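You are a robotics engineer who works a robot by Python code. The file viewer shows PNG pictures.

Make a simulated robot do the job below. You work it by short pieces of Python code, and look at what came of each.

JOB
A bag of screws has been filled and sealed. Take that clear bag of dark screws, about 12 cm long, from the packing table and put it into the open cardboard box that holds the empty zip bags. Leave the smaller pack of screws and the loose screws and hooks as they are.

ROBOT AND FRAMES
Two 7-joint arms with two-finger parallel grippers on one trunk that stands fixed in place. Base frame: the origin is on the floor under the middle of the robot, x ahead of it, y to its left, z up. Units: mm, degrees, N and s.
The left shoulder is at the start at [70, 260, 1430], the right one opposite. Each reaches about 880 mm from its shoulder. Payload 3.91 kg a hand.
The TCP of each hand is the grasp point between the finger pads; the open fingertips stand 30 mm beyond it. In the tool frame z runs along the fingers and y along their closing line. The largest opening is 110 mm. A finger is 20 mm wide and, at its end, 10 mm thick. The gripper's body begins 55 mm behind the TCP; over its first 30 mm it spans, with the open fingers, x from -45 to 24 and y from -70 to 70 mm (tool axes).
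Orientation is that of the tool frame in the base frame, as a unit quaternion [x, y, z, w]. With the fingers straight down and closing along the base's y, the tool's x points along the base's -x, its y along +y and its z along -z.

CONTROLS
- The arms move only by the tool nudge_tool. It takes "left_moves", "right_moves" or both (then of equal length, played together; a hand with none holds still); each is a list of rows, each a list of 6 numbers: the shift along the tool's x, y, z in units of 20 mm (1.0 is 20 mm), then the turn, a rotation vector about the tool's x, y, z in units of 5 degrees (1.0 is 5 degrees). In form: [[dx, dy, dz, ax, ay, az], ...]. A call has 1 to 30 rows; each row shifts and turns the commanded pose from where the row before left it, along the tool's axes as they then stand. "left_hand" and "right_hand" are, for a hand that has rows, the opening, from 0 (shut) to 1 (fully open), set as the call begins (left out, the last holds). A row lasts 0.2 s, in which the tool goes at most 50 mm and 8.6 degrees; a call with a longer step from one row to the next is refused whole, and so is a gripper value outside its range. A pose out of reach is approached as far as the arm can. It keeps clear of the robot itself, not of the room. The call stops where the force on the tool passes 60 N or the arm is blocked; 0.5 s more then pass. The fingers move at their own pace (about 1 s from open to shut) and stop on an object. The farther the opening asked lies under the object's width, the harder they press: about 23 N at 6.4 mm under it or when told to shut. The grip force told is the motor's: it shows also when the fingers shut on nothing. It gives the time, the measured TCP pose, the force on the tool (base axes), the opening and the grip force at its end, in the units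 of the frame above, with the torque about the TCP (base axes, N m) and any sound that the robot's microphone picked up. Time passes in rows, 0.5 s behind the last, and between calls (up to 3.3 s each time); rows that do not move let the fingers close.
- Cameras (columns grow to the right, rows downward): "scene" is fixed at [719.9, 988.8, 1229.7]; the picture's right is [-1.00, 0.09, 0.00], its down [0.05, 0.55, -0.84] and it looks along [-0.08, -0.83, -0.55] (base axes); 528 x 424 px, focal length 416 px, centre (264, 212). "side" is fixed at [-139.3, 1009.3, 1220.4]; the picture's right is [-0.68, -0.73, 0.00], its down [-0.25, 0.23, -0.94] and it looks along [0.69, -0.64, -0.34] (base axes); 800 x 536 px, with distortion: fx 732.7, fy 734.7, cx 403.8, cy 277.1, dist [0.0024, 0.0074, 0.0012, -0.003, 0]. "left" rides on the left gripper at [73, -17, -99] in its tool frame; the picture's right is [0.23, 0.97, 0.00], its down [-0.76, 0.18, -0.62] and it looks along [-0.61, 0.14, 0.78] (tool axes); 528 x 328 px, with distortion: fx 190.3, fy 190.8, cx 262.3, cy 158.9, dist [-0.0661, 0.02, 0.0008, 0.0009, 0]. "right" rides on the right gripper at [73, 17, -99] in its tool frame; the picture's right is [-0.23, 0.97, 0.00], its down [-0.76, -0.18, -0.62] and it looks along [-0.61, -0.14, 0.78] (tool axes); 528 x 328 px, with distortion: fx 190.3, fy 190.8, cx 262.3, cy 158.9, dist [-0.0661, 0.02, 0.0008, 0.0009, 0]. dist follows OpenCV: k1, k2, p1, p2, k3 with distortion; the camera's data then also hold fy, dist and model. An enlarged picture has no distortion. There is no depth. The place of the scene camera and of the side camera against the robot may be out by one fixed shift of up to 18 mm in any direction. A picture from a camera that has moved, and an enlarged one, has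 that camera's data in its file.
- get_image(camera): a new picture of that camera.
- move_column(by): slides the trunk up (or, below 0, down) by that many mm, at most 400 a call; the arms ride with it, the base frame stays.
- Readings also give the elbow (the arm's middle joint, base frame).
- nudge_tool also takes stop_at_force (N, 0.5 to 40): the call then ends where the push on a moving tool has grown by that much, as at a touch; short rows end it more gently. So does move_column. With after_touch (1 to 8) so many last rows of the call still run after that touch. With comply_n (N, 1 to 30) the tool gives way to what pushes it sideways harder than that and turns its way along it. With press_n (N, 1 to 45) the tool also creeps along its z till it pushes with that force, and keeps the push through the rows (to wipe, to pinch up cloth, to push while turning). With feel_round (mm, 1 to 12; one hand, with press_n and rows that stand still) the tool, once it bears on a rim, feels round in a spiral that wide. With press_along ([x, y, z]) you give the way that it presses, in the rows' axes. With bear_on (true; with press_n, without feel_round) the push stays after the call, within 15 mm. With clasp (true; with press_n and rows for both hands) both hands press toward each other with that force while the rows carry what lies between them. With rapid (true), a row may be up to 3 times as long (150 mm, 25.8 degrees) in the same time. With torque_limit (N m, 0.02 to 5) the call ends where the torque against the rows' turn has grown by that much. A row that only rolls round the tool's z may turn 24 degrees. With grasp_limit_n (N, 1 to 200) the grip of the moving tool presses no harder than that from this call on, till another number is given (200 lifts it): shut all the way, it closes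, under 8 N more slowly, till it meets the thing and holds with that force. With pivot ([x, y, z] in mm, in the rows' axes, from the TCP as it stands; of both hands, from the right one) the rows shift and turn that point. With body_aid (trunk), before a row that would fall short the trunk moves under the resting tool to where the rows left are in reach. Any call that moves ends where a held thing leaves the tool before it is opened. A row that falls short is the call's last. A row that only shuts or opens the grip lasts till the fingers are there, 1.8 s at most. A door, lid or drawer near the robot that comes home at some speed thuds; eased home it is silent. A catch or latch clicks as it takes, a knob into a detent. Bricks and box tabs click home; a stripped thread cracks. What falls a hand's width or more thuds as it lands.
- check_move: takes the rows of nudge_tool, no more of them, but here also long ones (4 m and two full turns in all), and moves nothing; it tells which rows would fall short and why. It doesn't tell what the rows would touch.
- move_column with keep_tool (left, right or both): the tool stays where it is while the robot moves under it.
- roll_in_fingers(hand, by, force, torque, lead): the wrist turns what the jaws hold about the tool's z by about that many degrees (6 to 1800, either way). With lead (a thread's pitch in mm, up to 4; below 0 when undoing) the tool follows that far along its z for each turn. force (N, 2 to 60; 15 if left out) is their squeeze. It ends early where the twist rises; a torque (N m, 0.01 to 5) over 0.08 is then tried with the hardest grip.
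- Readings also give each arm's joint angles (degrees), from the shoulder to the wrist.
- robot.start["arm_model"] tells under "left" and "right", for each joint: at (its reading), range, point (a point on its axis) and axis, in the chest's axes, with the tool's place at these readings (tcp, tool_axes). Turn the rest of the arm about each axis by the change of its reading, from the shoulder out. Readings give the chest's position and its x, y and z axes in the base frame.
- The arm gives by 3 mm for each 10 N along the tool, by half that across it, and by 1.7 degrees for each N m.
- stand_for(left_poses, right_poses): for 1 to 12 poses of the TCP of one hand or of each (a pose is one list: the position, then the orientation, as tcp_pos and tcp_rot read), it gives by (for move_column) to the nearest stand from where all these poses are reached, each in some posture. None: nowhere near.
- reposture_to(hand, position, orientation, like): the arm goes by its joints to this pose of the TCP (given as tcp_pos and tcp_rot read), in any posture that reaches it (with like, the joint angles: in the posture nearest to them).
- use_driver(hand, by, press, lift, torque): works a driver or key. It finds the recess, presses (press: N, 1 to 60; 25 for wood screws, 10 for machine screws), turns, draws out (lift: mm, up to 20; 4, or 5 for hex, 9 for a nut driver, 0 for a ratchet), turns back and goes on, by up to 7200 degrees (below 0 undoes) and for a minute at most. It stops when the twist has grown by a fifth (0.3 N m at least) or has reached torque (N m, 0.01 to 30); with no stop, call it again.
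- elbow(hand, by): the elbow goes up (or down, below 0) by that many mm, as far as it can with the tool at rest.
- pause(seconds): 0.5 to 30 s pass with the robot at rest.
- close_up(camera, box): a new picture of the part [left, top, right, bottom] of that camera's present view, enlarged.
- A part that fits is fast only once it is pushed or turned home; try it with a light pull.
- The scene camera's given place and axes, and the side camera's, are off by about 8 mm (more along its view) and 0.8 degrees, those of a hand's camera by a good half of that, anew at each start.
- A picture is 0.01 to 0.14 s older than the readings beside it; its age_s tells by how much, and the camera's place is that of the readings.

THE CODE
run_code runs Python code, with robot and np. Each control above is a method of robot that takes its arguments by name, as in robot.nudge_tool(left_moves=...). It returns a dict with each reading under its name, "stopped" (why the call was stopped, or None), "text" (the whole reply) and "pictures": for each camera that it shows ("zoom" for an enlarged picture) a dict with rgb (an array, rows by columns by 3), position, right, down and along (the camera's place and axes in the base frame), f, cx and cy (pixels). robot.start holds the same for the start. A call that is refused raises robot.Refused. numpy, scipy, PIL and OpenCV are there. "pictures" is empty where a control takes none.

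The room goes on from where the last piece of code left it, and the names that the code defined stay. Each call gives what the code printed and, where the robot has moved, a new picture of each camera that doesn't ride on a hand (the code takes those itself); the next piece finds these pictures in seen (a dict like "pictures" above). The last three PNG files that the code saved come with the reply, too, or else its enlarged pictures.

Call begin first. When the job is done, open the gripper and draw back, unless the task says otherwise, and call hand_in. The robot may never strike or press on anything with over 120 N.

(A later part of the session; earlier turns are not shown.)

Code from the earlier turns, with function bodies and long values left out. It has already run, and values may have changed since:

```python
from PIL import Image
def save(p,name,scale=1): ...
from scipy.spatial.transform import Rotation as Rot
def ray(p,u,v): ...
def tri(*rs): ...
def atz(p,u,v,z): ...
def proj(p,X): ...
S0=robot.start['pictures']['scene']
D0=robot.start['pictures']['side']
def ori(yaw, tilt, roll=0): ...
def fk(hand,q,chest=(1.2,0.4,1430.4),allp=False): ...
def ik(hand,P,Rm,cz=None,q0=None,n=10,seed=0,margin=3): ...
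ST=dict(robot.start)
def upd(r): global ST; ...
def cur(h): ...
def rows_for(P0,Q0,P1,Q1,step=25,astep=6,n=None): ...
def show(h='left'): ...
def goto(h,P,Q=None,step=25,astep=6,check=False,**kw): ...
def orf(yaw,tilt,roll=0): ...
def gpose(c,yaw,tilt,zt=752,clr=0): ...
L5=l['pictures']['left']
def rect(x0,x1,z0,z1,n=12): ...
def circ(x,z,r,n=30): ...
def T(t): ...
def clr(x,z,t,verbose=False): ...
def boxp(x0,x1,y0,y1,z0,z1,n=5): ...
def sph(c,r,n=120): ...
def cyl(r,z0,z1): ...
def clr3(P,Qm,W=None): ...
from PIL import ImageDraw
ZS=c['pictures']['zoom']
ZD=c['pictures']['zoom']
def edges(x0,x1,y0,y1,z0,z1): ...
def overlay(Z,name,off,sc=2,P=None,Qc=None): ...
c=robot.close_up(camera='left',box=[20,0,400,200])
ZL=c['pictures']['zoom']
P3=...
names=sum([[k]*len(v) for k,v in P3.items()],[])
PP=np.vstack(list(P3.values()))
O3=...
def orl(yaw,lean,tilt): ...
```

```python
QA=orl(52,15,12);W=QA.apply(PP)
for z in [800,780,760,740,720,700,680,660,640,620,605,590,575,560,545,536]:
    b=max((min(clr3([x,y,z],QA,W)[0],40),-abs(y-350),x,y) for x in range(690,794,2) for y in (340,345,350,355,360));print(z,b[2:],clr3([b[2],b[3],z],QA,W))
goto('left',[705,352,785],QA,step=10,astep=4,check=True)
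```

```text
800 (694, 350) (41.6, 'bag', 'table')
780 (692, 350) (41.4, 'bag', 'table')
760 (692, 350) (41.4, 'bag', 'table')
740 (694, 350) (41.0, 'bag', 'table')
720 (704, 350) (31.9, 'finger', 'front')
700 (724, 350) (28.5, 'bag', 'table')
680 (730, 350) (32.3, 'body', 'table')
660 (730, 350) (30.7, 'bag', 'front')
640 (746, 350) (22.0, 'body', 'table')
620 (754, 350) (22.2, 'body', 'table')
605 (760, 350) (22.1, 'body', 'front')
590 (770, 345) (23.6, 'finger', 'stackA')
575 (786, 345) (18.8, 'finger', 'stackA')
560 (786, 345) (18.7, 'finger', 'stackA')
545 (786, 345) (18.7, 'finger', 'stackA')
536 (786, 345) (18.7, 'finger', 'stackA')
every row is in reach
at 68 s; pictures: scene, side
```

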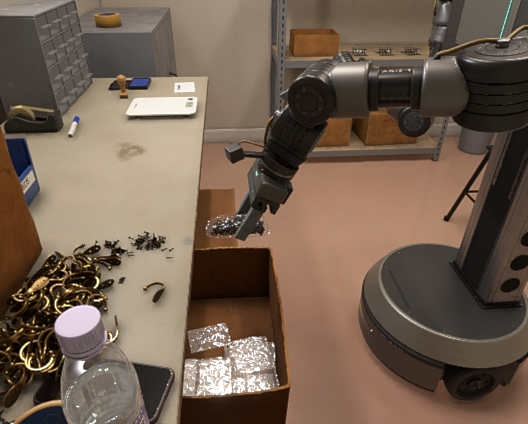

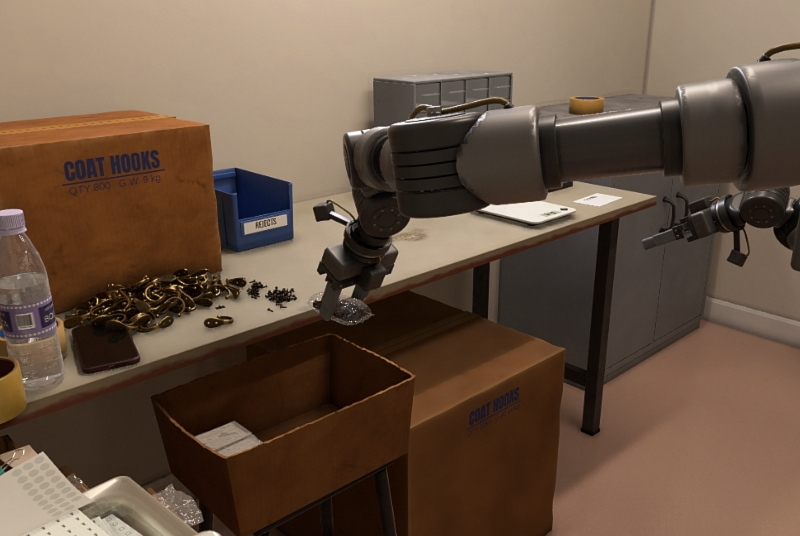

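```python
goto('left',[705,352,785],QA,step=10,astep=4)
upd(robot.move_column(by=-110,keep_tool='left'));show()
goto('left',[705,351,730],QA,step=5,stop_at_force=5)
goto('left',[724,350,700],QA,step=5,stop_at_force=5)
upd(robot.move_column(by=-80,keep_tool='left'));show();show('right')
l=robot.get_image(camera='left');L7=l['pictures']['left'];save(L7,'l.png',2)
```

```text
left pos [704.5, 353.2, 782.3] F [-0.1, 0.5, -0.9] M [-0.01, 0.01, 0.0] open 48.5 grip 13.2 q [74.8, 30.6, -77.7, 59.4, -69.4, -31.6, -16.7] elbow [400.3, 426.4, 1046.0] chest [0.2, -0.0, 1130.7] stopped None
left pos [704.3, 353.7, 783.3] F [0.1, -0.8, -1.2] M [0.0, 0.04, 0.0] open 48.5 grip 13.0 q [85.0, 31.6, -75.4, 63.4, -83.5, -28.9, -10.0] elbow [406.6, 435.3, 1000.8] chest [1.3, -0.3, 1020.8] stopped None
left pos [705.2, 349.7, 729.9] F [-0.3, -0.2, -2.0] M [-0.02, 0.03, 0.01] open 48.5 grip 13.6 q [85.0, 31.7, -88.6, 64.3, -72.5, -22.9, -7.6] elbow [408.0, 430.1, 990.9] chest [1.1, 0.4, 1021.1] stopped None
left pos [722.8, 350.1, 698.6] F [0.3, -0.1, -1.3] M [-0.01, 0.03, 0.03] open 48.5 grip 13.3 q [82.6, 28.4, -90.2, 56.0, -67.0, -22.0, -12.9] elbow [416.5, 410.6, 974.8] chest [1.1, 0.4, 1021.0] stopped None
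left pos [723.3, 350.5, 699.9] F [-0.6, -1.4, -2.7] M [-0.04, 0.02, 0.01] open 48.5 grip 13.2 q [90.2, 29.1, -88.7, 58.6, -75.9, -20.0, -10.0] elbow [415.5, 416.0, 945.5] chest [-0.5, 0.7, 941.5] stopped None
right pos [519.3, -331.4, 611.1] F [-0.1, 0.6, 0.5] M [0.01, 0.0, 0.0] open 110.0 grip 0.1 q [5.6, -7.2, 35.5, 124.7, -58.9, -61.1, 27.9] elbow [135.8, -231.5, 568.1] chest [-0.5, 0.7, 941.5] stopped None
at 80 s; pictures: scene, side, l.png
```

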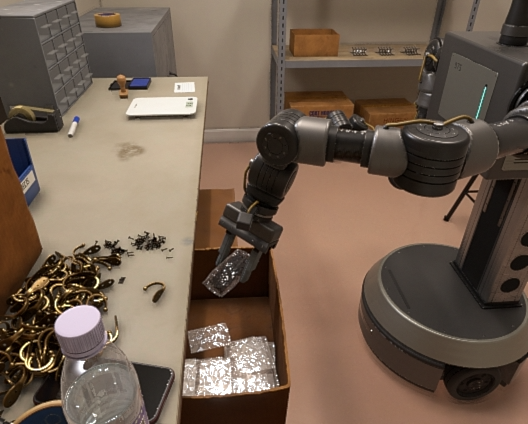

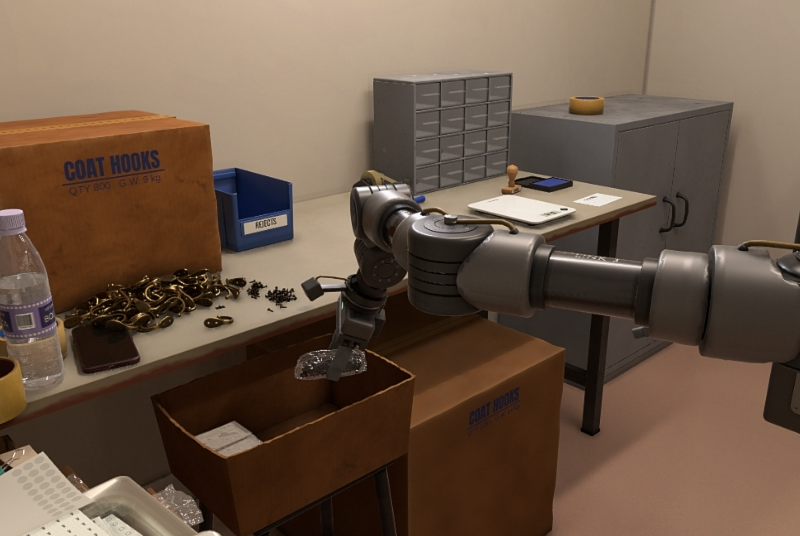

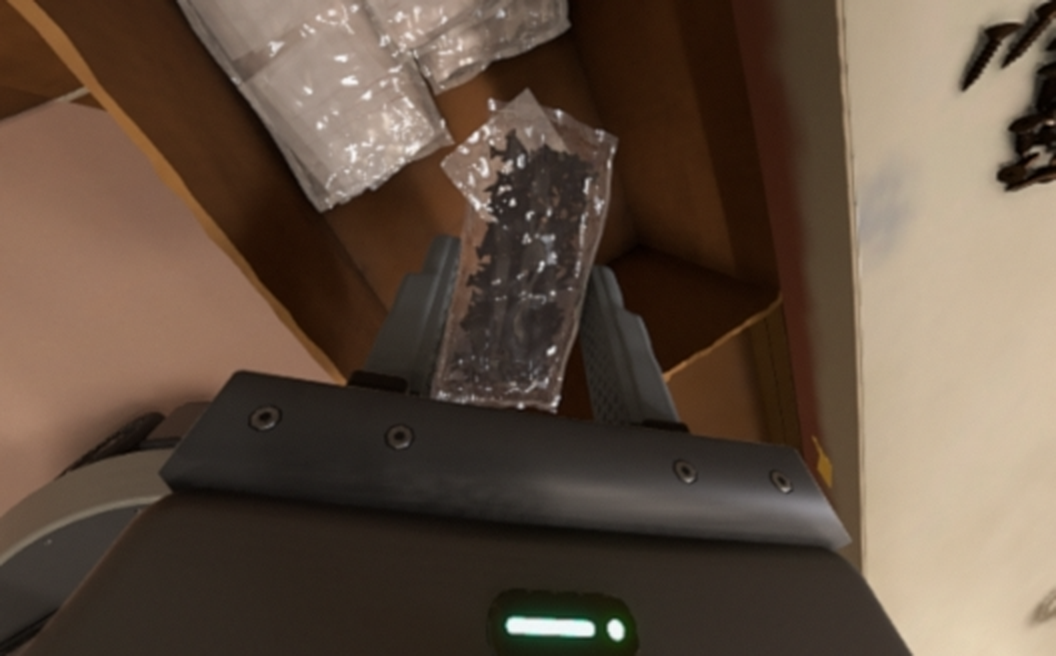

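```python
print('edge top',atz(L7,853/2,100,750),'edge low',atz(L7,768/2,100,725))
print('rim',atz(L7,100,105,652),atz(L7,50,47,652),'right rim',atz(L7,360,170,652),atz(L7,389,150,652))
print('floor corner',tri(ray(L7,637/2,243/2),ray(D0,329.3,404)),atz(L7,637/2,243/2,503))
print('zip corner',tri(ray(L7,527/2,89/2),ray(L5,223.5,66.5)))
print('stackA corner',tri(ray(L7,452/2,142/2),ray(L5,221.5,101.5)), atz(L7,160,105,515))
print('stackB corner',tri(ray(L7,570/2,28/2),ray(L5,215,39)))
WP=[[731,350,670],[745,350,640],[754,350,620],[760,349,605],[768,346,590],[780,343,570],[782,342,532]]
P0,Q0=cur('left');rows=[]
for w in WP:
    rows+=rows_for(P0,Q0,w,QA,n=2);P0=np.array(w,float);Q0=QA
print(robot.check_move(left_moves=rows)['text'])
print('lowest',{k:QA.apply(v)[:,2].min().round(1) for k,v in P3.items()})
```

```text
edge top [796.5 353.1 750. ] edge low [798.  350.8 725. ]
rim [641.8 424.  652. ] [641.2 463.9 652. ] right rim [821.3 247.1 652. ] [865.7 248.8 652. ]
floor corner (array([862.5, 266.2, 510.9]), [1.8, 1.8]) [865.6 261.1 503. ]
zip corner (array([818.4, 418.4, 521.3]), [2.9, 2.9])
stackA corner (array([749. , 408.2, 551.7]), [2.4, 2.4]) [647.7 409.9 515. ]
stackB corner (array([864.7, 442.1, 521.6]), [3.7, 3.7])
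every row is in reach
lowest {'finger': np.float64(-41.4), 'body': np.float64(27.4), 'motor': np.float64(30.0), 'ring': np.float64(73.6), 'wrist': np.float64(105.8), 'cam': np.float64(102.3), 'bag': np.float64(-44.9)}
at 80 s; pictures: scene, side
```

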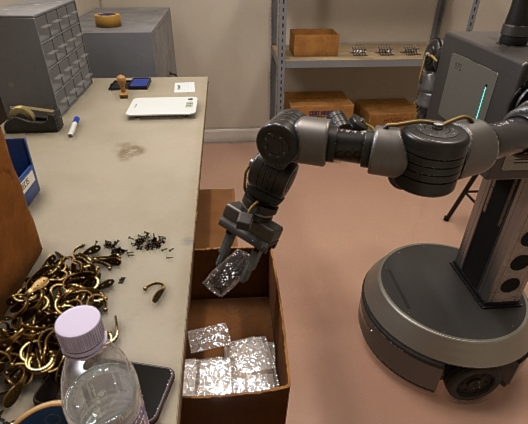

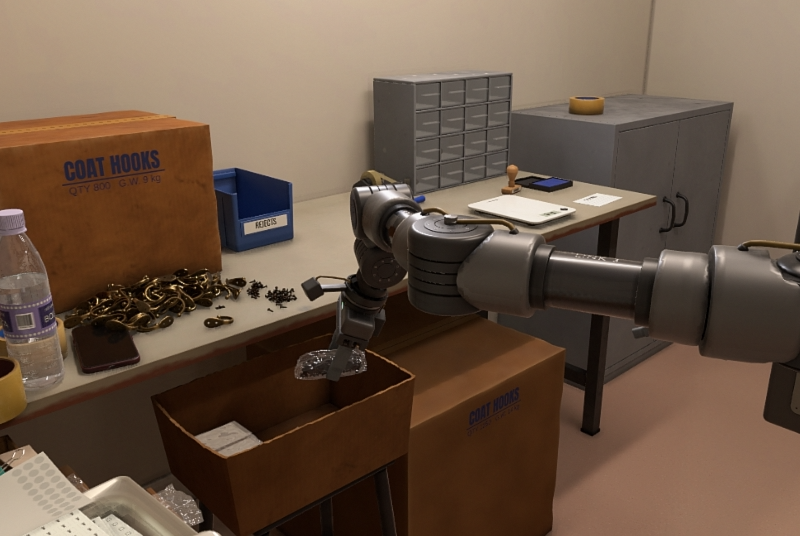

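```python
r=goto('left',[729,350,665],QA,step=5,stop_at_force=4)
if not ST['stopped']:
    upd(robot.move_column(by=-60,keep_tool='left'));show()
    for w in [[742,350,640],[751,349,620]]:
        goto('left',w,QA,step=4,stop_at_force=4)
        if ST['stopped']:break
l=robot.get_image(camera='left');L8=l['pictures']['left'];save(L8,'l.png',2)
c=robot.close_up(camera='scene',box=[160,190,340,350]);save(c['pictures']['zoom'],'c1.png',2)
```

```text
left pos [728.0, 349.2, 666.0] F [-0.7, 0.5, -1.4] M [-0.01, 0.04, 0.0] open 48.5 grip 13.5 q [87.1, 28.1, -89.6, 56.0, -71.7, -20.5, -12.0] elbow [418.7, 408.3, 923.7] chest [-0.4, 0.7, 941.5] stopped None
left pos [728.3, 349.0, 665.4] F [0.5, -0.6, -1.7] M [0.03, 0.04, -0.02] open 48.5 grip 13.4 q [92.7, 27.9, -88.5, 56.3, -78.0, -18.7, -10.9] elbow [417.4, 413.1, 899.0] chest [0.7, 0.7, 882.5] stopped None
left pos [742.1, 350.0, 639.8] F [-0.2, -0.3, -2.4] M [0.02, 0.03, -0.01] open 48.5 grip 13.2 q [91.4, 25.7, -92.1, 50.3, -72.9, -15.6, -14.1] elbow [424.6, 397.9, 889.6] chest [-0.2, -0.5, 880.8] stopped None
left pos [749.7, 350.3, 620.5] F [0.3, 0.0, -1.4] M [-0.01, 0.02, -0.01] open 48.5 grip 13.7 q [89.8, 23.6, -93.2, 45.7, -70.2, -15.1, -16.6] elbow [429.0, 383.8, 878.0] chest [-0.2, -0.5, 880.8] stopped None
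at 88 s; pictures: scene, side, l.png, c1.png
```

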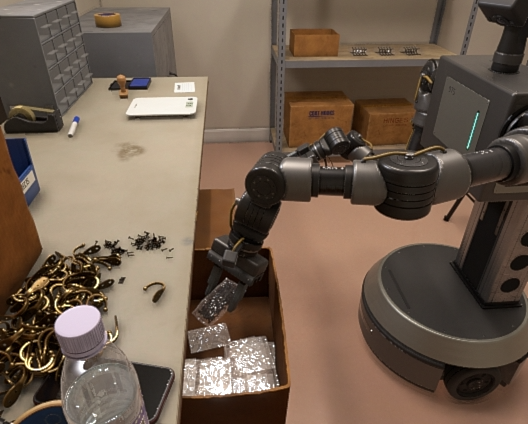

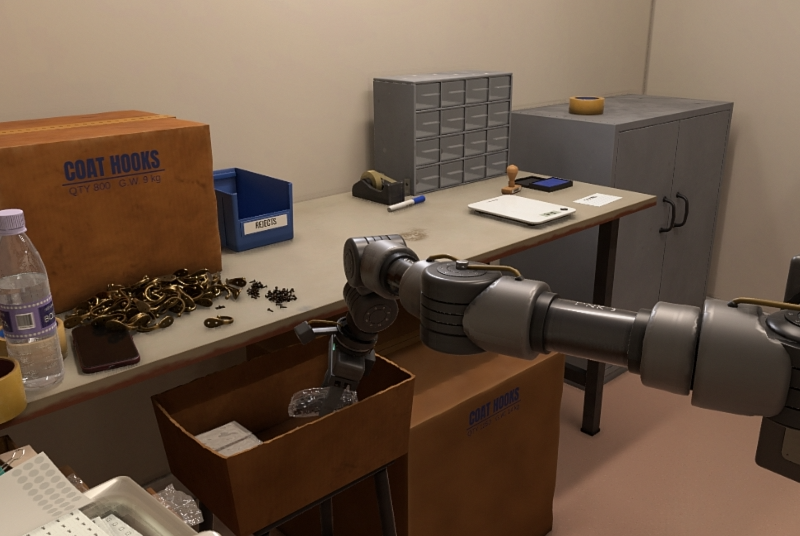

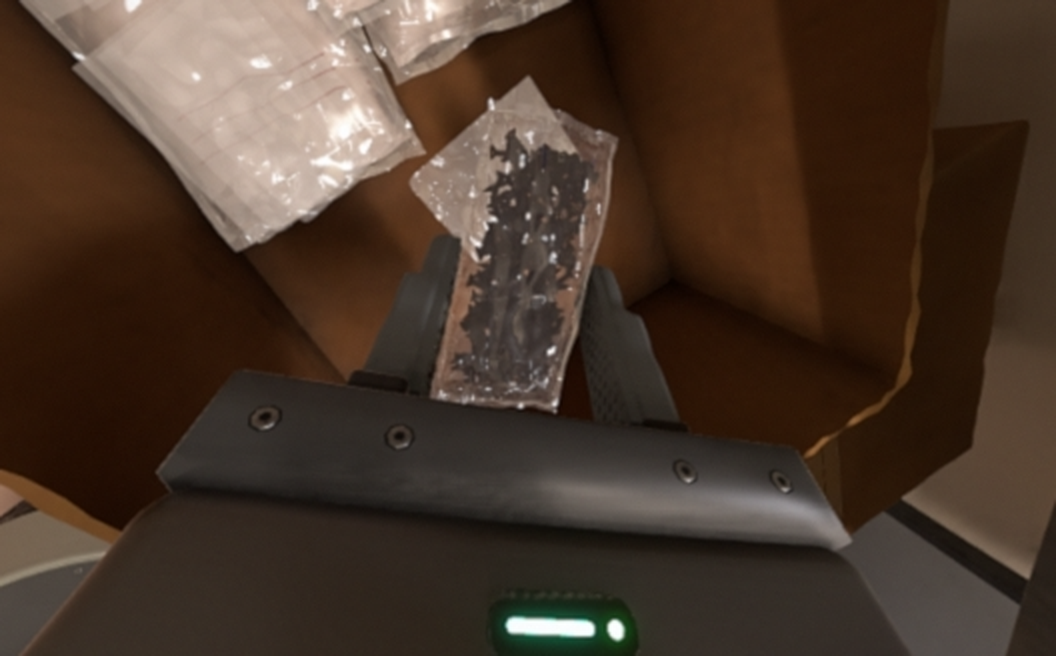

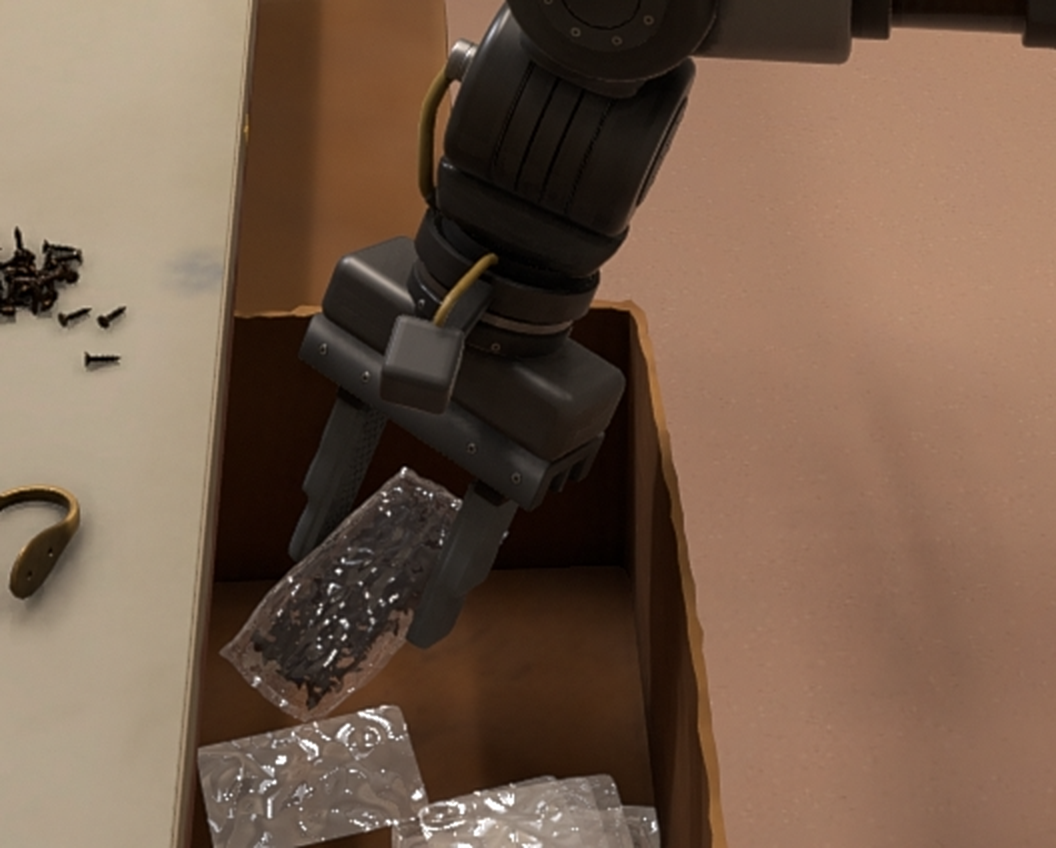

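```python
print('zip corner',tri(ray(L8,528/2,76/2),ray(L7,527/2,89/2),ray(L5,223.5,66.5)),'floor corner',tri(ray(L8,672/2,279/2),ray(L7,637/2,243/2),ray(D0,329.3,404)))
for w in [[758,346,602],[768,342,585],[774,340,568]]:
    print(clr3(w,QA))
    goto('left',w,QA,step=4,stop_at_force=3)
    if ST['stopped']:break
r=upd(robot.pause(seconds=1.0));print(r['left_mean force'])
l=robot.get_image(camera='left');L9=l['pictures']['left'];save(L9,'l.png',2)
c=robot.close_up(camera='scene',box=[160,210,340,370]);save(c['pictures']['zoom'],'c1.png',2)
```

```text
zip corner (array([817.4, 417.3, 524.3]), [1.7, 2.3, 3.6]) floor corner (array([864.2, 264.2, 510.5]), [2.9, 2.1, 2.7])
(19.0, 'body', 'front')
left pos [759.7, 345.7, 602.8] F [0.5, -0.2, -1.3] M [-0.02, -0.01, 0.0] open 48.5 grip 13.0 q [88.2, 20.8, -94.3, 40.0, -67.5, -13.8, -19.2] elbow [435.3, 366.9, 865.4] chest [-0.2, -0.4, 880.8] stopped None
(21.5, 'body', 'right')
left pos [766.6, 341.9, 584.2] F [-0.3, -0.2, -1.7] M [-0.03, 0.04, 0.0] open 48.5 grip 12.8 q [86.6, 17.4, -95.5, 32.8, -64.8, -11.6, -22.4] elbow [436.2, 343.9, 853.7] chest [-0.2, -0.5, 880.8] stopped None
(16.4, 'body', 'right')
left pos [775.3, 340.0, 567.3] F [0.8, -0.4, -1.0] M [-0.02, 0.01, -0.04] open 48.5 grip 13.1 q [84.9, 13.0, -97.3, 23.0, -62.1, -8.0, -26.4] elbow [441.3, 316.1, 841.9] chest [-0.1, -0.6, 880.8] stopped None
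[0.06, 0.15, -1.88]
at 93 s; pictures: scene, side, l.png, c1.png
```

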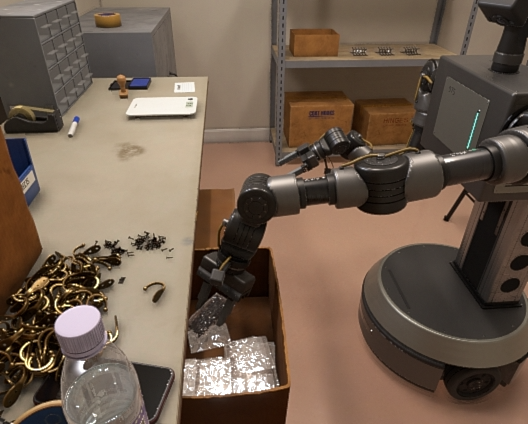

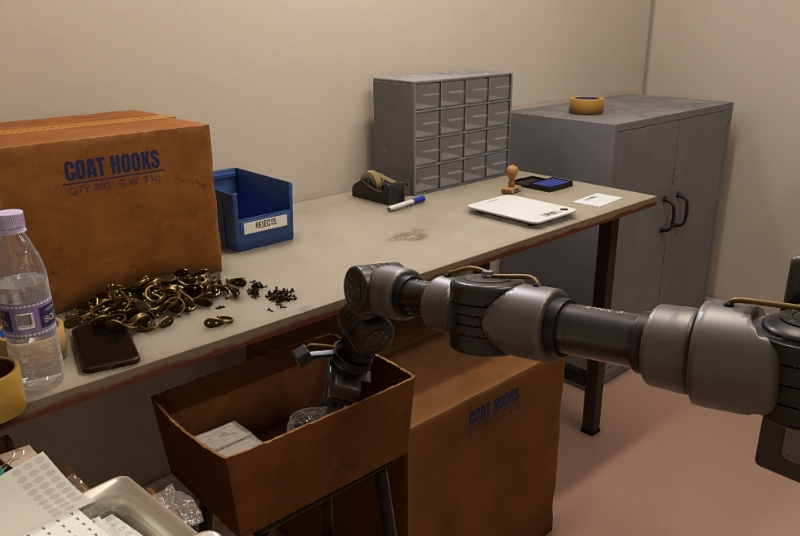

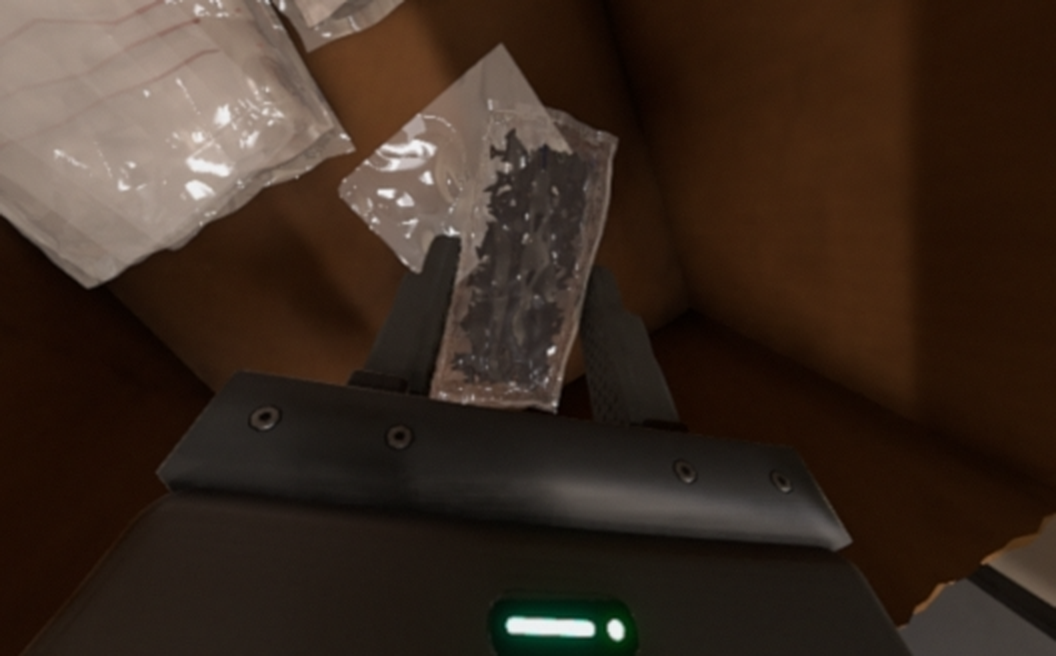

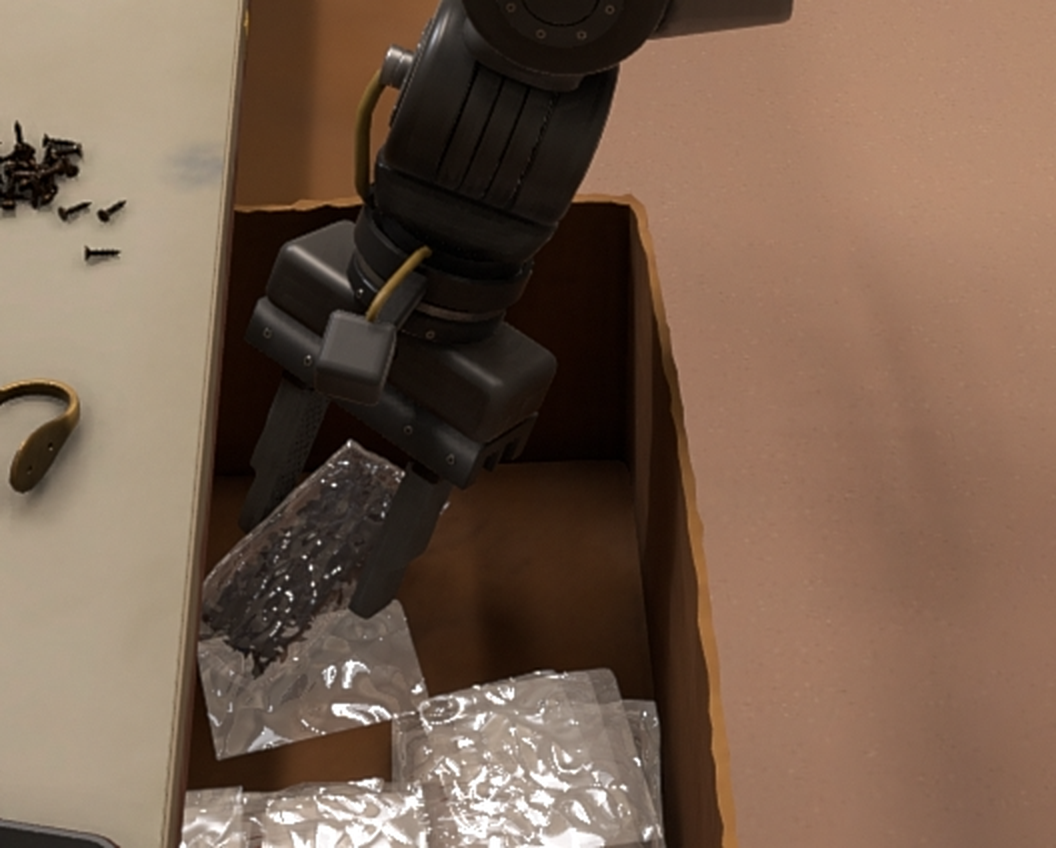

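```python
QB=orl(42,10,20)
print(clr3([775,342,565],QB),clr3([775,342,540],QB),{k:QB.apply(v)[:,2].min().round(1) for k,v in P3.items()})
goto('left',[775,342,535],QB,step=3,check=True)
goto('left',[775,342,565],QB,step=3,astep=2,stop_at_force=3)
goto('left',[775,342,535],QB,step=1.2,stop_at_force=2.5)
r=upd(robot.pause(seconds=1.0));print(r['left_mean force']);show()
l=robot.get_image(camera='left');L9=l['pictures']['left'];save(L9,'l.png',2)
c=robot.close_up(camera='scene',box=[160,210,340,370]);save(c['pictures']['zoom'],'c1.png',2)
```

```text
(7.5, 'body', 'right') (7.5, 'body', 'right') {'finger': np.float64(-37.5), 'body': np.float64(28.6), 'motor': np.float64(25.5), 'ring': np.float64(68.6), 'wrist': np.float64(99.2), 'cam': np.float64(108.4), 'bag': np.float64(-36.3)}
every row is in reach
left pos [774.1, 341.0, 566.0] F [-0.3, 0.2, -1.7] M [-0.02, 0.01, -0.03] open 48.5 grip 13.4 q [85.3, 15.5, -100.4, 32.2, -60.6, -12.9, -29.8] elbow [441.9, 329.3, 845.8] chest [-0.2, -0.4, 880.8] stopped None
left pos [774.7, 341.8, 555.0] F [0.4, -0.4, -0.9] M [0.03, 0.05, 0.02] open 48.5 grip 12.8 q [84.2, 15.5, -100.6, 31.6, -58.9, -12.7, -30.6] elbow [439.1, 334.9, 835.7] chest [-0.2, -0.5, 880.8] stopped stopped in row 12 (left hand): the force on the tool changed by as much as was asked; the commanded pose now lies on the row's line, as far along as the tool got
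[0.25, 0.03, -1.42]
left pos [774.8, 341.7, 555.2] F [-0.4, 0.5, -1.5] M [-0.02, 0.04, -0.02] open 48.5 grip 13.5 q [84.2, 15.5, -100.6, 31.6, -58.9, -12.7, -30.6] elbow [442.6, 330.6, 838.9] chest [-0.2, -0.5, 880.8] stopped None
at 99 s; pictures: scene, side, l.png, c1.png
```

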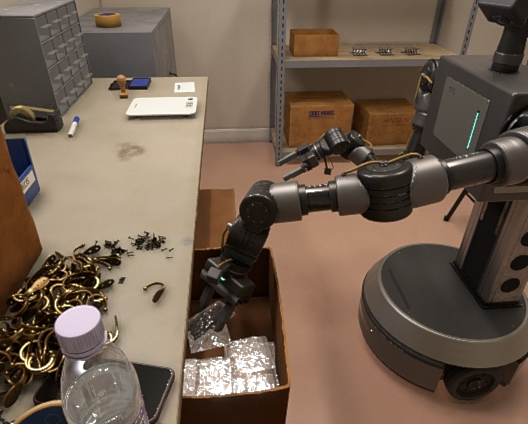

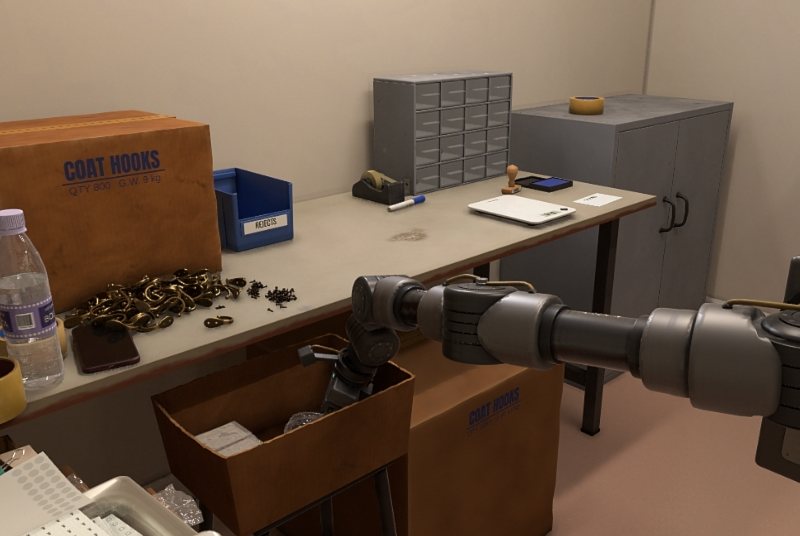

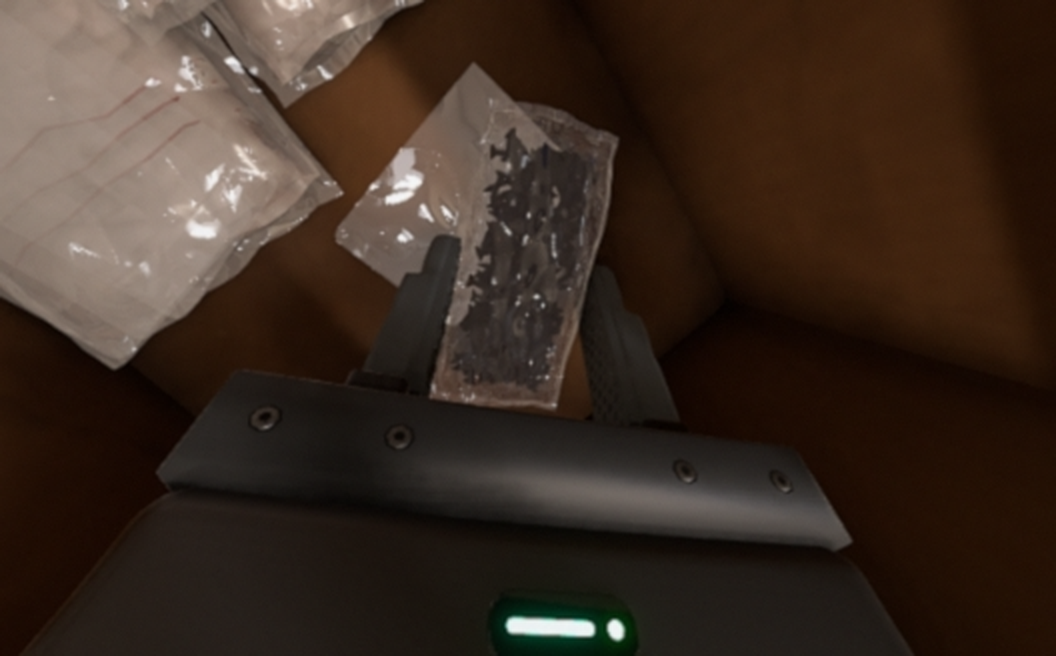

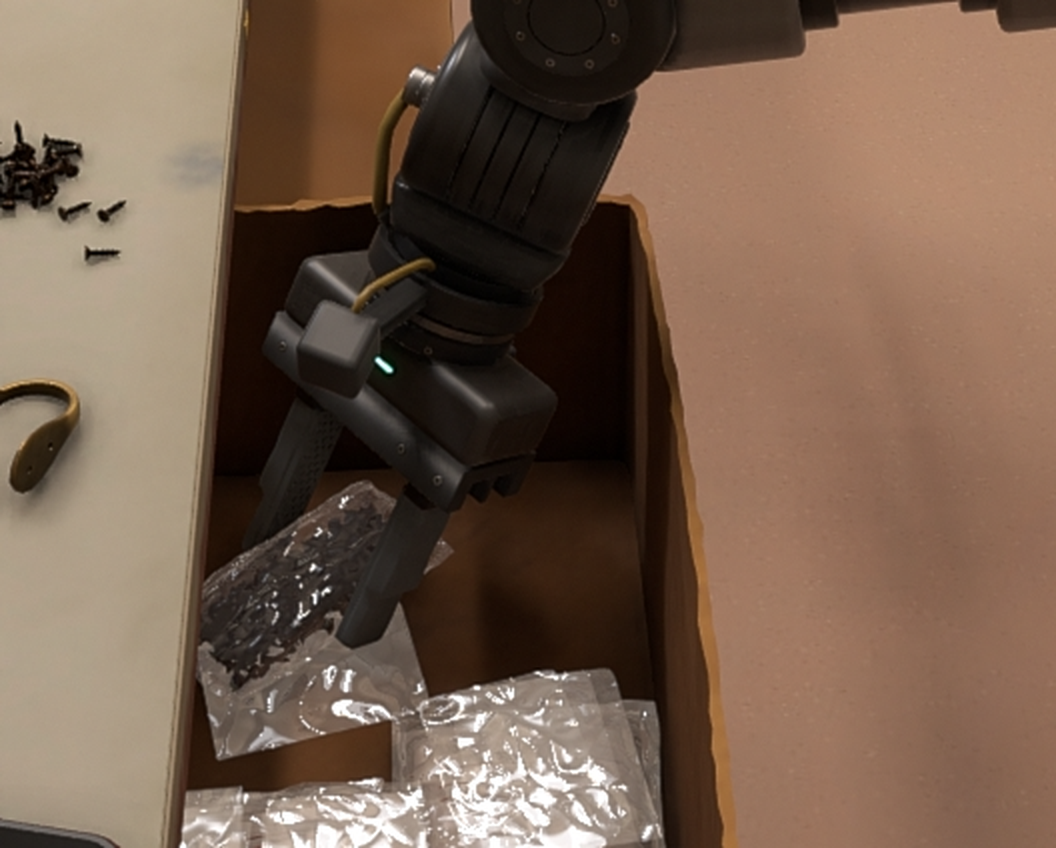

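```python
P,Qc=cur('left')
dn=[float(v) for v in Qc.inv().apply([0,0,-1.0])/20]
for i in range(5):
    r=upd(robot.nudge_tool(left_moves=[dn+[0,0,0]]+[[0]*6]*5))
    print(r['left_tcp_pos'],r.get('left_mean force'),r['left_moment'],r['stopped'])
    if r['left_mean force'][2]>-0.2:break
l=robot.get_image(camera='left');L9=l['pictures']['left'];save(L9,'l.png',2)
```

```text
[776.2, 341.7, 554.9] [0.09, -0.04, 1.61] [0.08, -0.02, 0.0] None
at 100 s; pictures: scene, side, l.png
```

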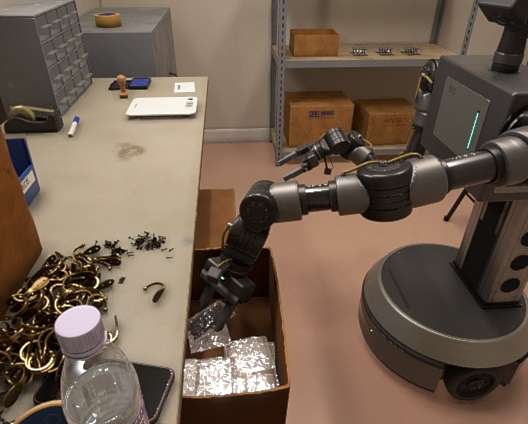

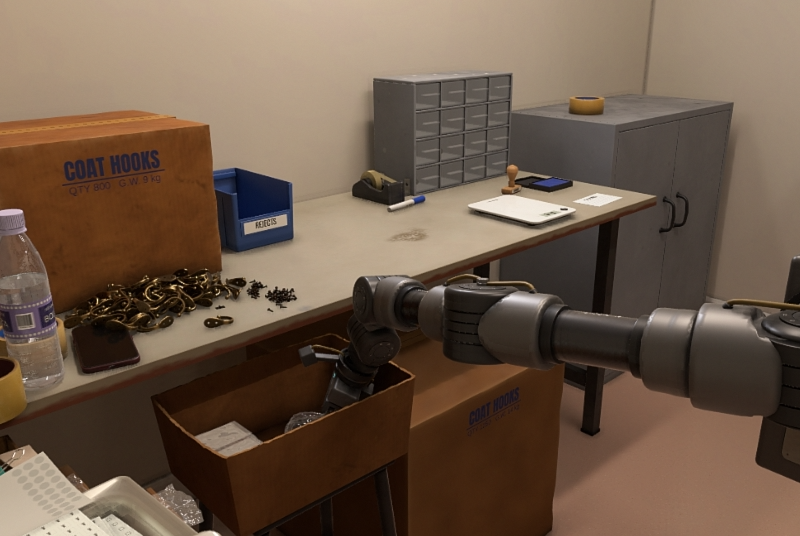

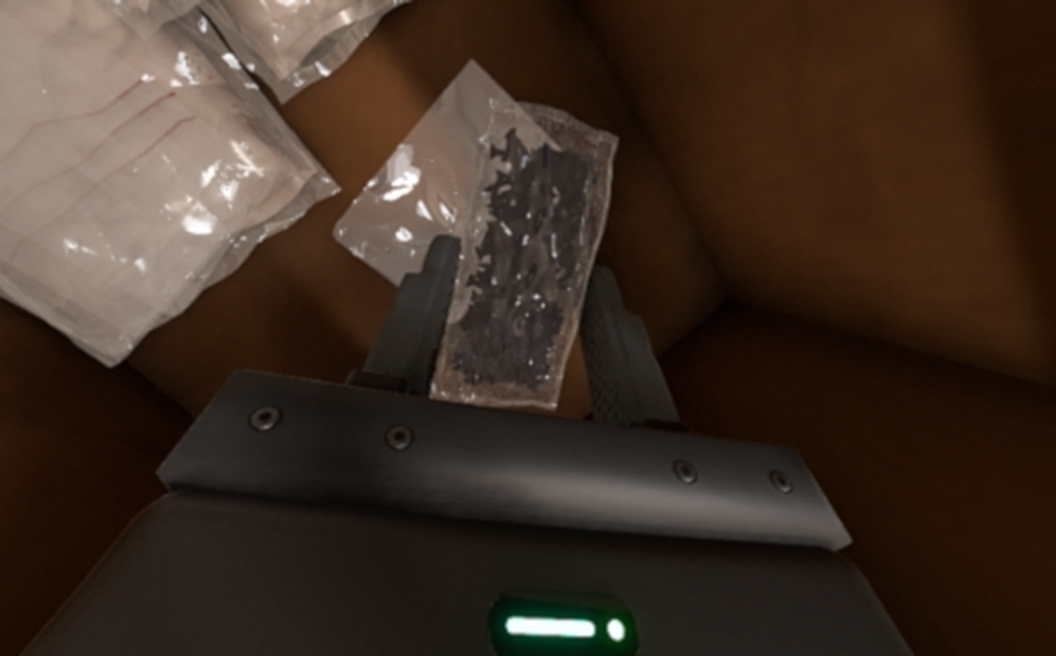

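```python
up=[-v for v in dn]
r=upd(robot.nudge_tool(left_moves=[[0.7*v for v in up]+[0,0,0]]+[[0]*6]*2));show()
r=upd(robot.nudge_tool(left_moves=[[0]*6]*6,left_hand=0.62));show();print(r.get('left_mean force'),[l for l in r['text'].split('\n') if 'sound' in l or 'heard' in l])
l=robot.get_image(camera='left');L9=l['pictures']['left'];save(L9,'l.png',2)
c=robot.close_up(camera='scene',box=[160,210,340,370]);save(c['pictures']['zoom'],'c1.png',2)
```

```text
left pos [774.8, 341.3, 555.4] F [-0.2, 0.2, 0.8] M [0.07, -0.02, -0.01] open 48.5 grip 13.4 q [84.1, 15.8, -100.5, 32.5, -58.9, -13.2, -30.1] elbow [440.3, 331.8, 834.7] chest [-0.4, -0.7, 880.8] stopped None
left pos [775.3, 340.7, 554.9] F [1.1, -0.7, 2.6] M [0.08, 0.02, -0.02] open 68.4 grip 0.1 q [84.2, 15.4, -100.6, 31.8, -59.0, -13.0, -30.4] elbow [443.4, 328.5, 838.3] chest [-0.6, -0.8, 880.8] stopped None
[0.74, -0.44, 2.22] []
at 102 s; pictures: scene, side, l.png, c1.png
```

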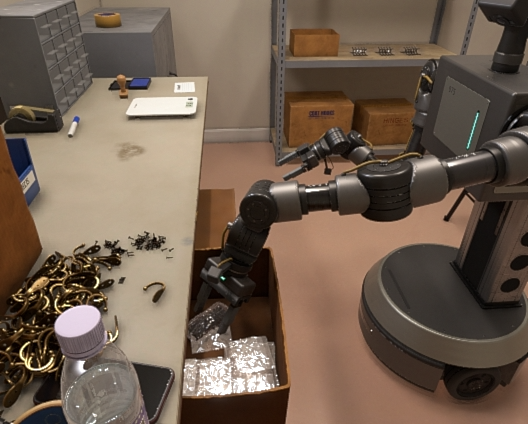

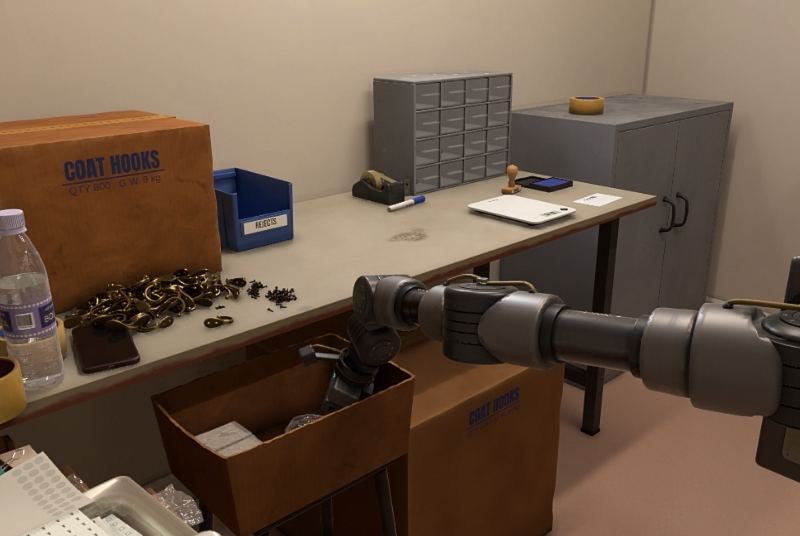

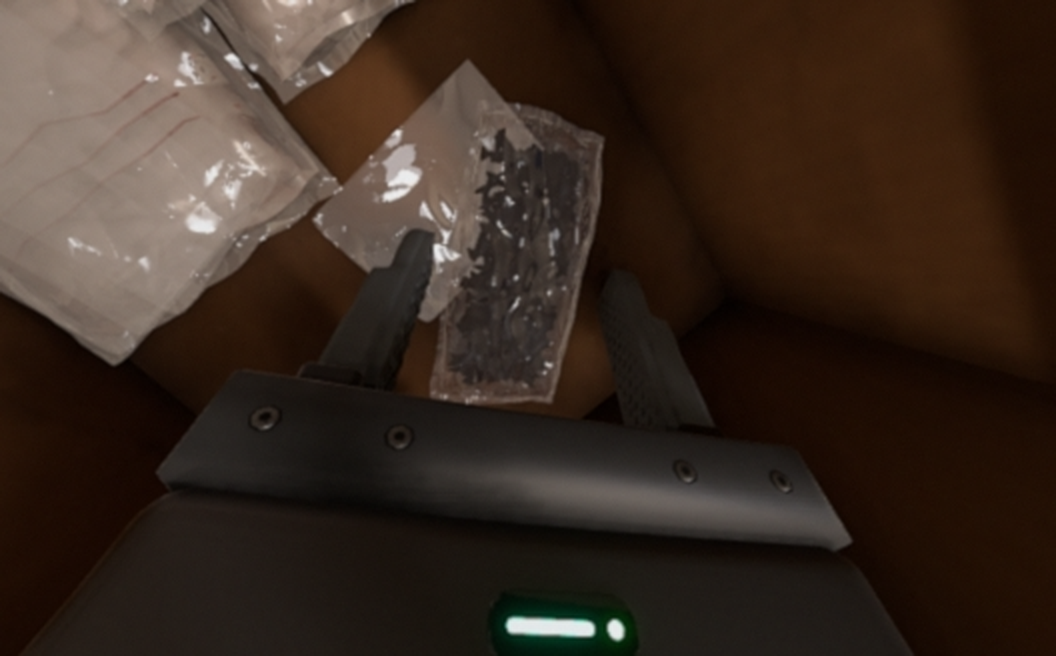

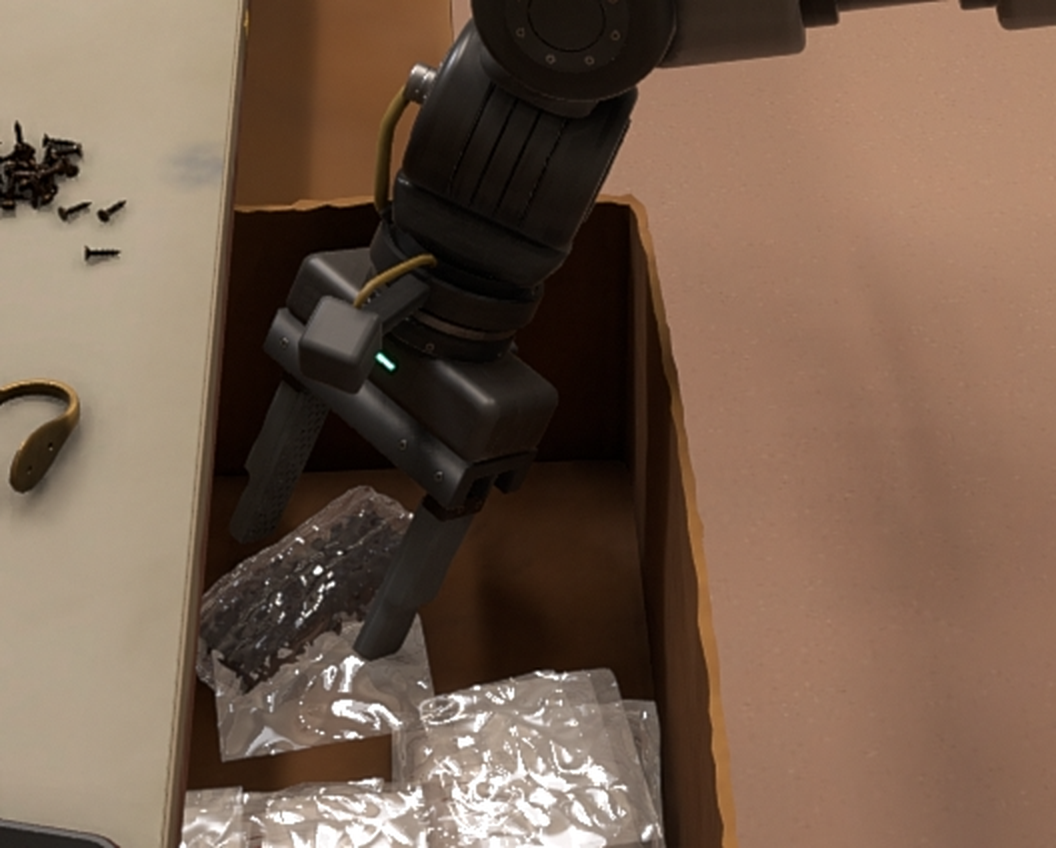

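```python
for w,q in [([772,342,572],QB),([767,343,590],QA),([758,346,604],QA),([751,349,620],QA),([742,350,640],QA),([729,350,665],QA),([722,350,700],QA)]:
    goto('left',w,q,step=4,astep=2,stop_at_force=5)
    if ST['stopped']:break
l=robot.get_image(camera='left');L10=l['pictures']['left'];save(L10,'l.png',2)
```

```text
left pos [772.1, 343.3, 572.0] F [0.6, 0.2, -0.5] M [-0.02, 0.0, 0.03] open 68.5 grip 0.2 q [85.8, 16.5, -99.9, 34.2, -61.5, -13.7, -29.1] elbow [440.6, 337.2, 847.1] chest [-0.5, -0.4, 880.8] stopped None
left pos [767.7, 342.5, 589.6] F [-0.6, -0.6, -0.2] M [0.03, -0.01, 0.0] open 68.5 grip 0.1 q [86.9, 17.7, -95.1, 33.5, -65.3, -12.2, -22.3] elbow [440.4, 345.5, 855.9] chest [-0.3, -0.6, 880.8] stopped None
left pos [756.6, 346.0, 603.1] F [-0.1, 0.4, -0.7] M [0.0, 0.0, 0.0] open 68.5 grip 0.0 q [88.0, 22.1, -93.2, 42.6, -67.6, -15.0, -18.4] elbow [433.8, 374.5, 866.1] chest [-0.4, -0.8, 880.8] stopped None
left pos [752.5, 347.8, 621.2] F [0.3, 0.1, -0.3] M [-0.02, -0.04, -0.03] open 68.5 grip 0.0 q [89.6, 23.2, -92.5, 44.8, -70.3, -15.2, -17.4] elbow [431.8, 382.6, 876.8] chest [-0.5, -0.5, 880.8] stopped None
left pos [740.7, 351.1, 640.0] F [-0.4, 0.1, 0.2] M [-0.03, -0.02, 0.01] open 68.5 grip 0.1 q [91.1, 25.6, -91.3, 50.6, -73.6, -17.1, -13.8] elbow [425.6, 396.9, 886.1] chest [-0.4, -0.6, 880.8] stopped None
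left pos [728.5, 349.3, 665.6] F [-0.1, 0.5, 0.8] M [-0.03, -0.01, 0.02] open 68.5 grip 0.1 q [94.8, 27.5, -94.3, 56.5, -75.7, -14.4, -9.3] elbow [421.1, 409.4, 910.0] chest [-1.5, 1.3, 880.3] stopped None
left pos [723.4, 350.3, 699.8] F [-0.5, 0.2, -0.7] M [-0.02, -0.04, 0.01] open 68.5 grip 0.1 q [100.5, 27.8, -100.0, 59.4, -76.5, -9.3, -5.9] elbow [412.0, 411.2, 938.4] chest [-1.2, 1.4, 880.8] stopped None
at 114 s; pictures: scene, side, l.png
```

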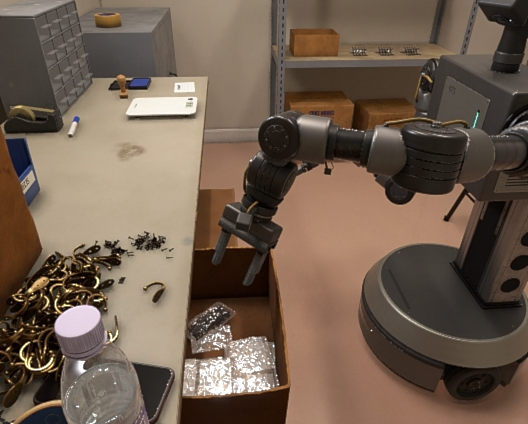

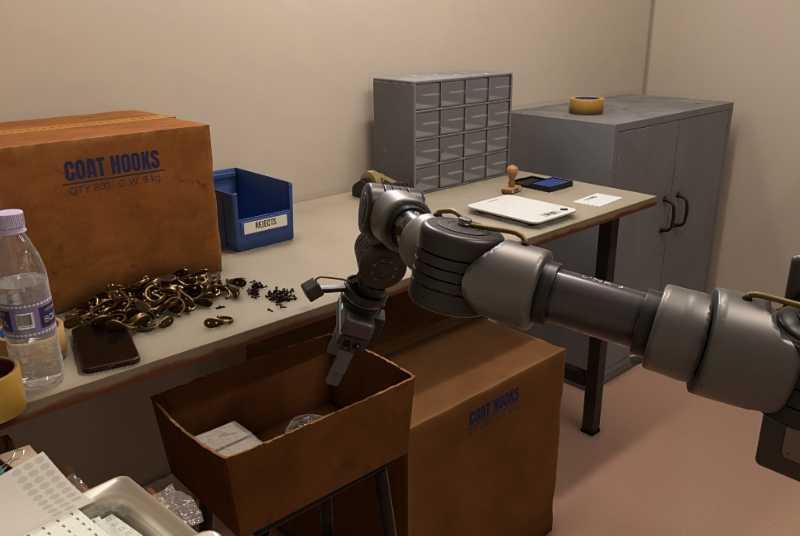

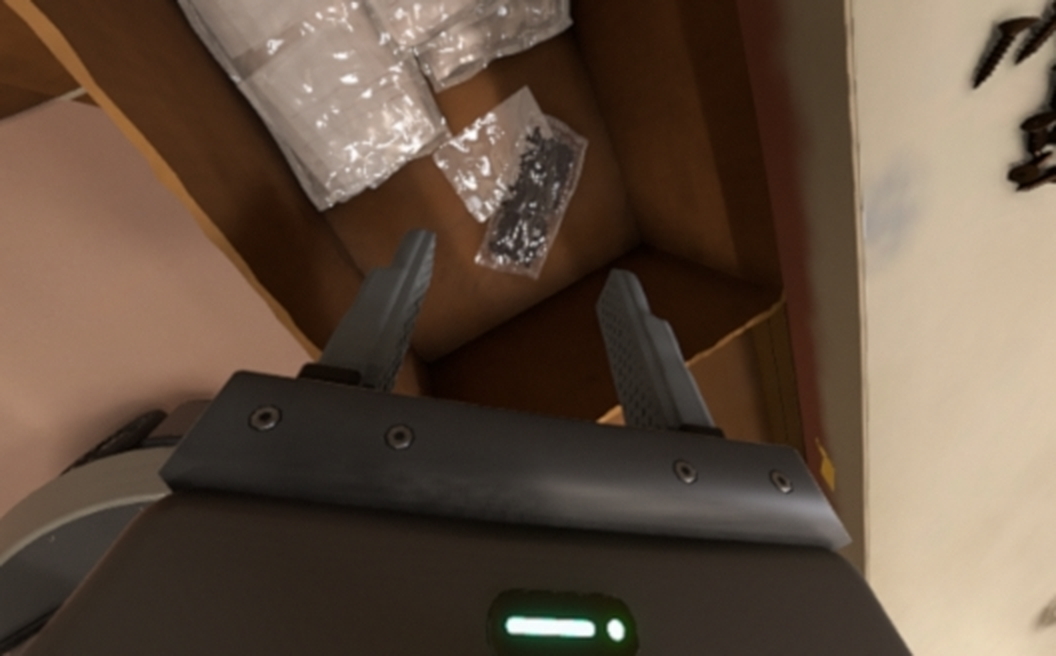

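```python
upd(robot.move_column(by=300));show()
P,Qc=cur('left')
goto('left',[620,350,1000],Qc,check=True)
goto('left',[620,350,1000],Qc,step=15,left_hand=1.0)
r=upd(robot.pause(seconds=2))
c=robot.close_up(camera='scene',box=[160,230,320,424]); save(c['pictures']['zoom'],'c1.png',1.5)
a2=robot.close_up(camera='scene',box=[90,130,230,280]); save(a2['pictures']['zoom'],'c2.png',1.5)
S1=robot.get_image(camera='scene')['pictures']['scene'];D1=robot.get_image(camera='side')['pictures']['side']
df=lambda A,B:np.clip(np.abs(A['rgb'].astype(int)-B['rgb'].astype(int))*3,0,255).astype(np.uint8)
im=Image.new('RGB',(1328,536));im.paste(Image.fromarray(df(S0,S1)),(0,0));im.paste(Image.fromarray(df(D0,D1)),(528,0));im.save('c3.png')
```

```text
left pos [724.3, 349.9, 998.4] F [-0.2, 0.2, 0.4] M [0.02, 0.03, -0.01] open 68.5 grip 0.1 q [101.4, 27.7, -101.9, 59.7, -75.7, -7.9, -5.2] elbow [414.1, 408.4, 1241.0] chest [0.1, 0.6, 1179.1] stopped None
every row is in reach
left pos [618.5, 351.2, 1000.3] F [-0.7, 0.5, -1.1] M [0.0, 0.0, 0.0] open 109.7 grip 0.1 q [112.1, 39.0, -114.3, 96.8, -73.7, -8.2, 19.2] elbow [363.9, 478.4, 1286.3] chest [-0.1, -1.0, 1181.0] stopped None
at 122 s; pictures: scene, side, c1.png, c2.png, c3.png
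```

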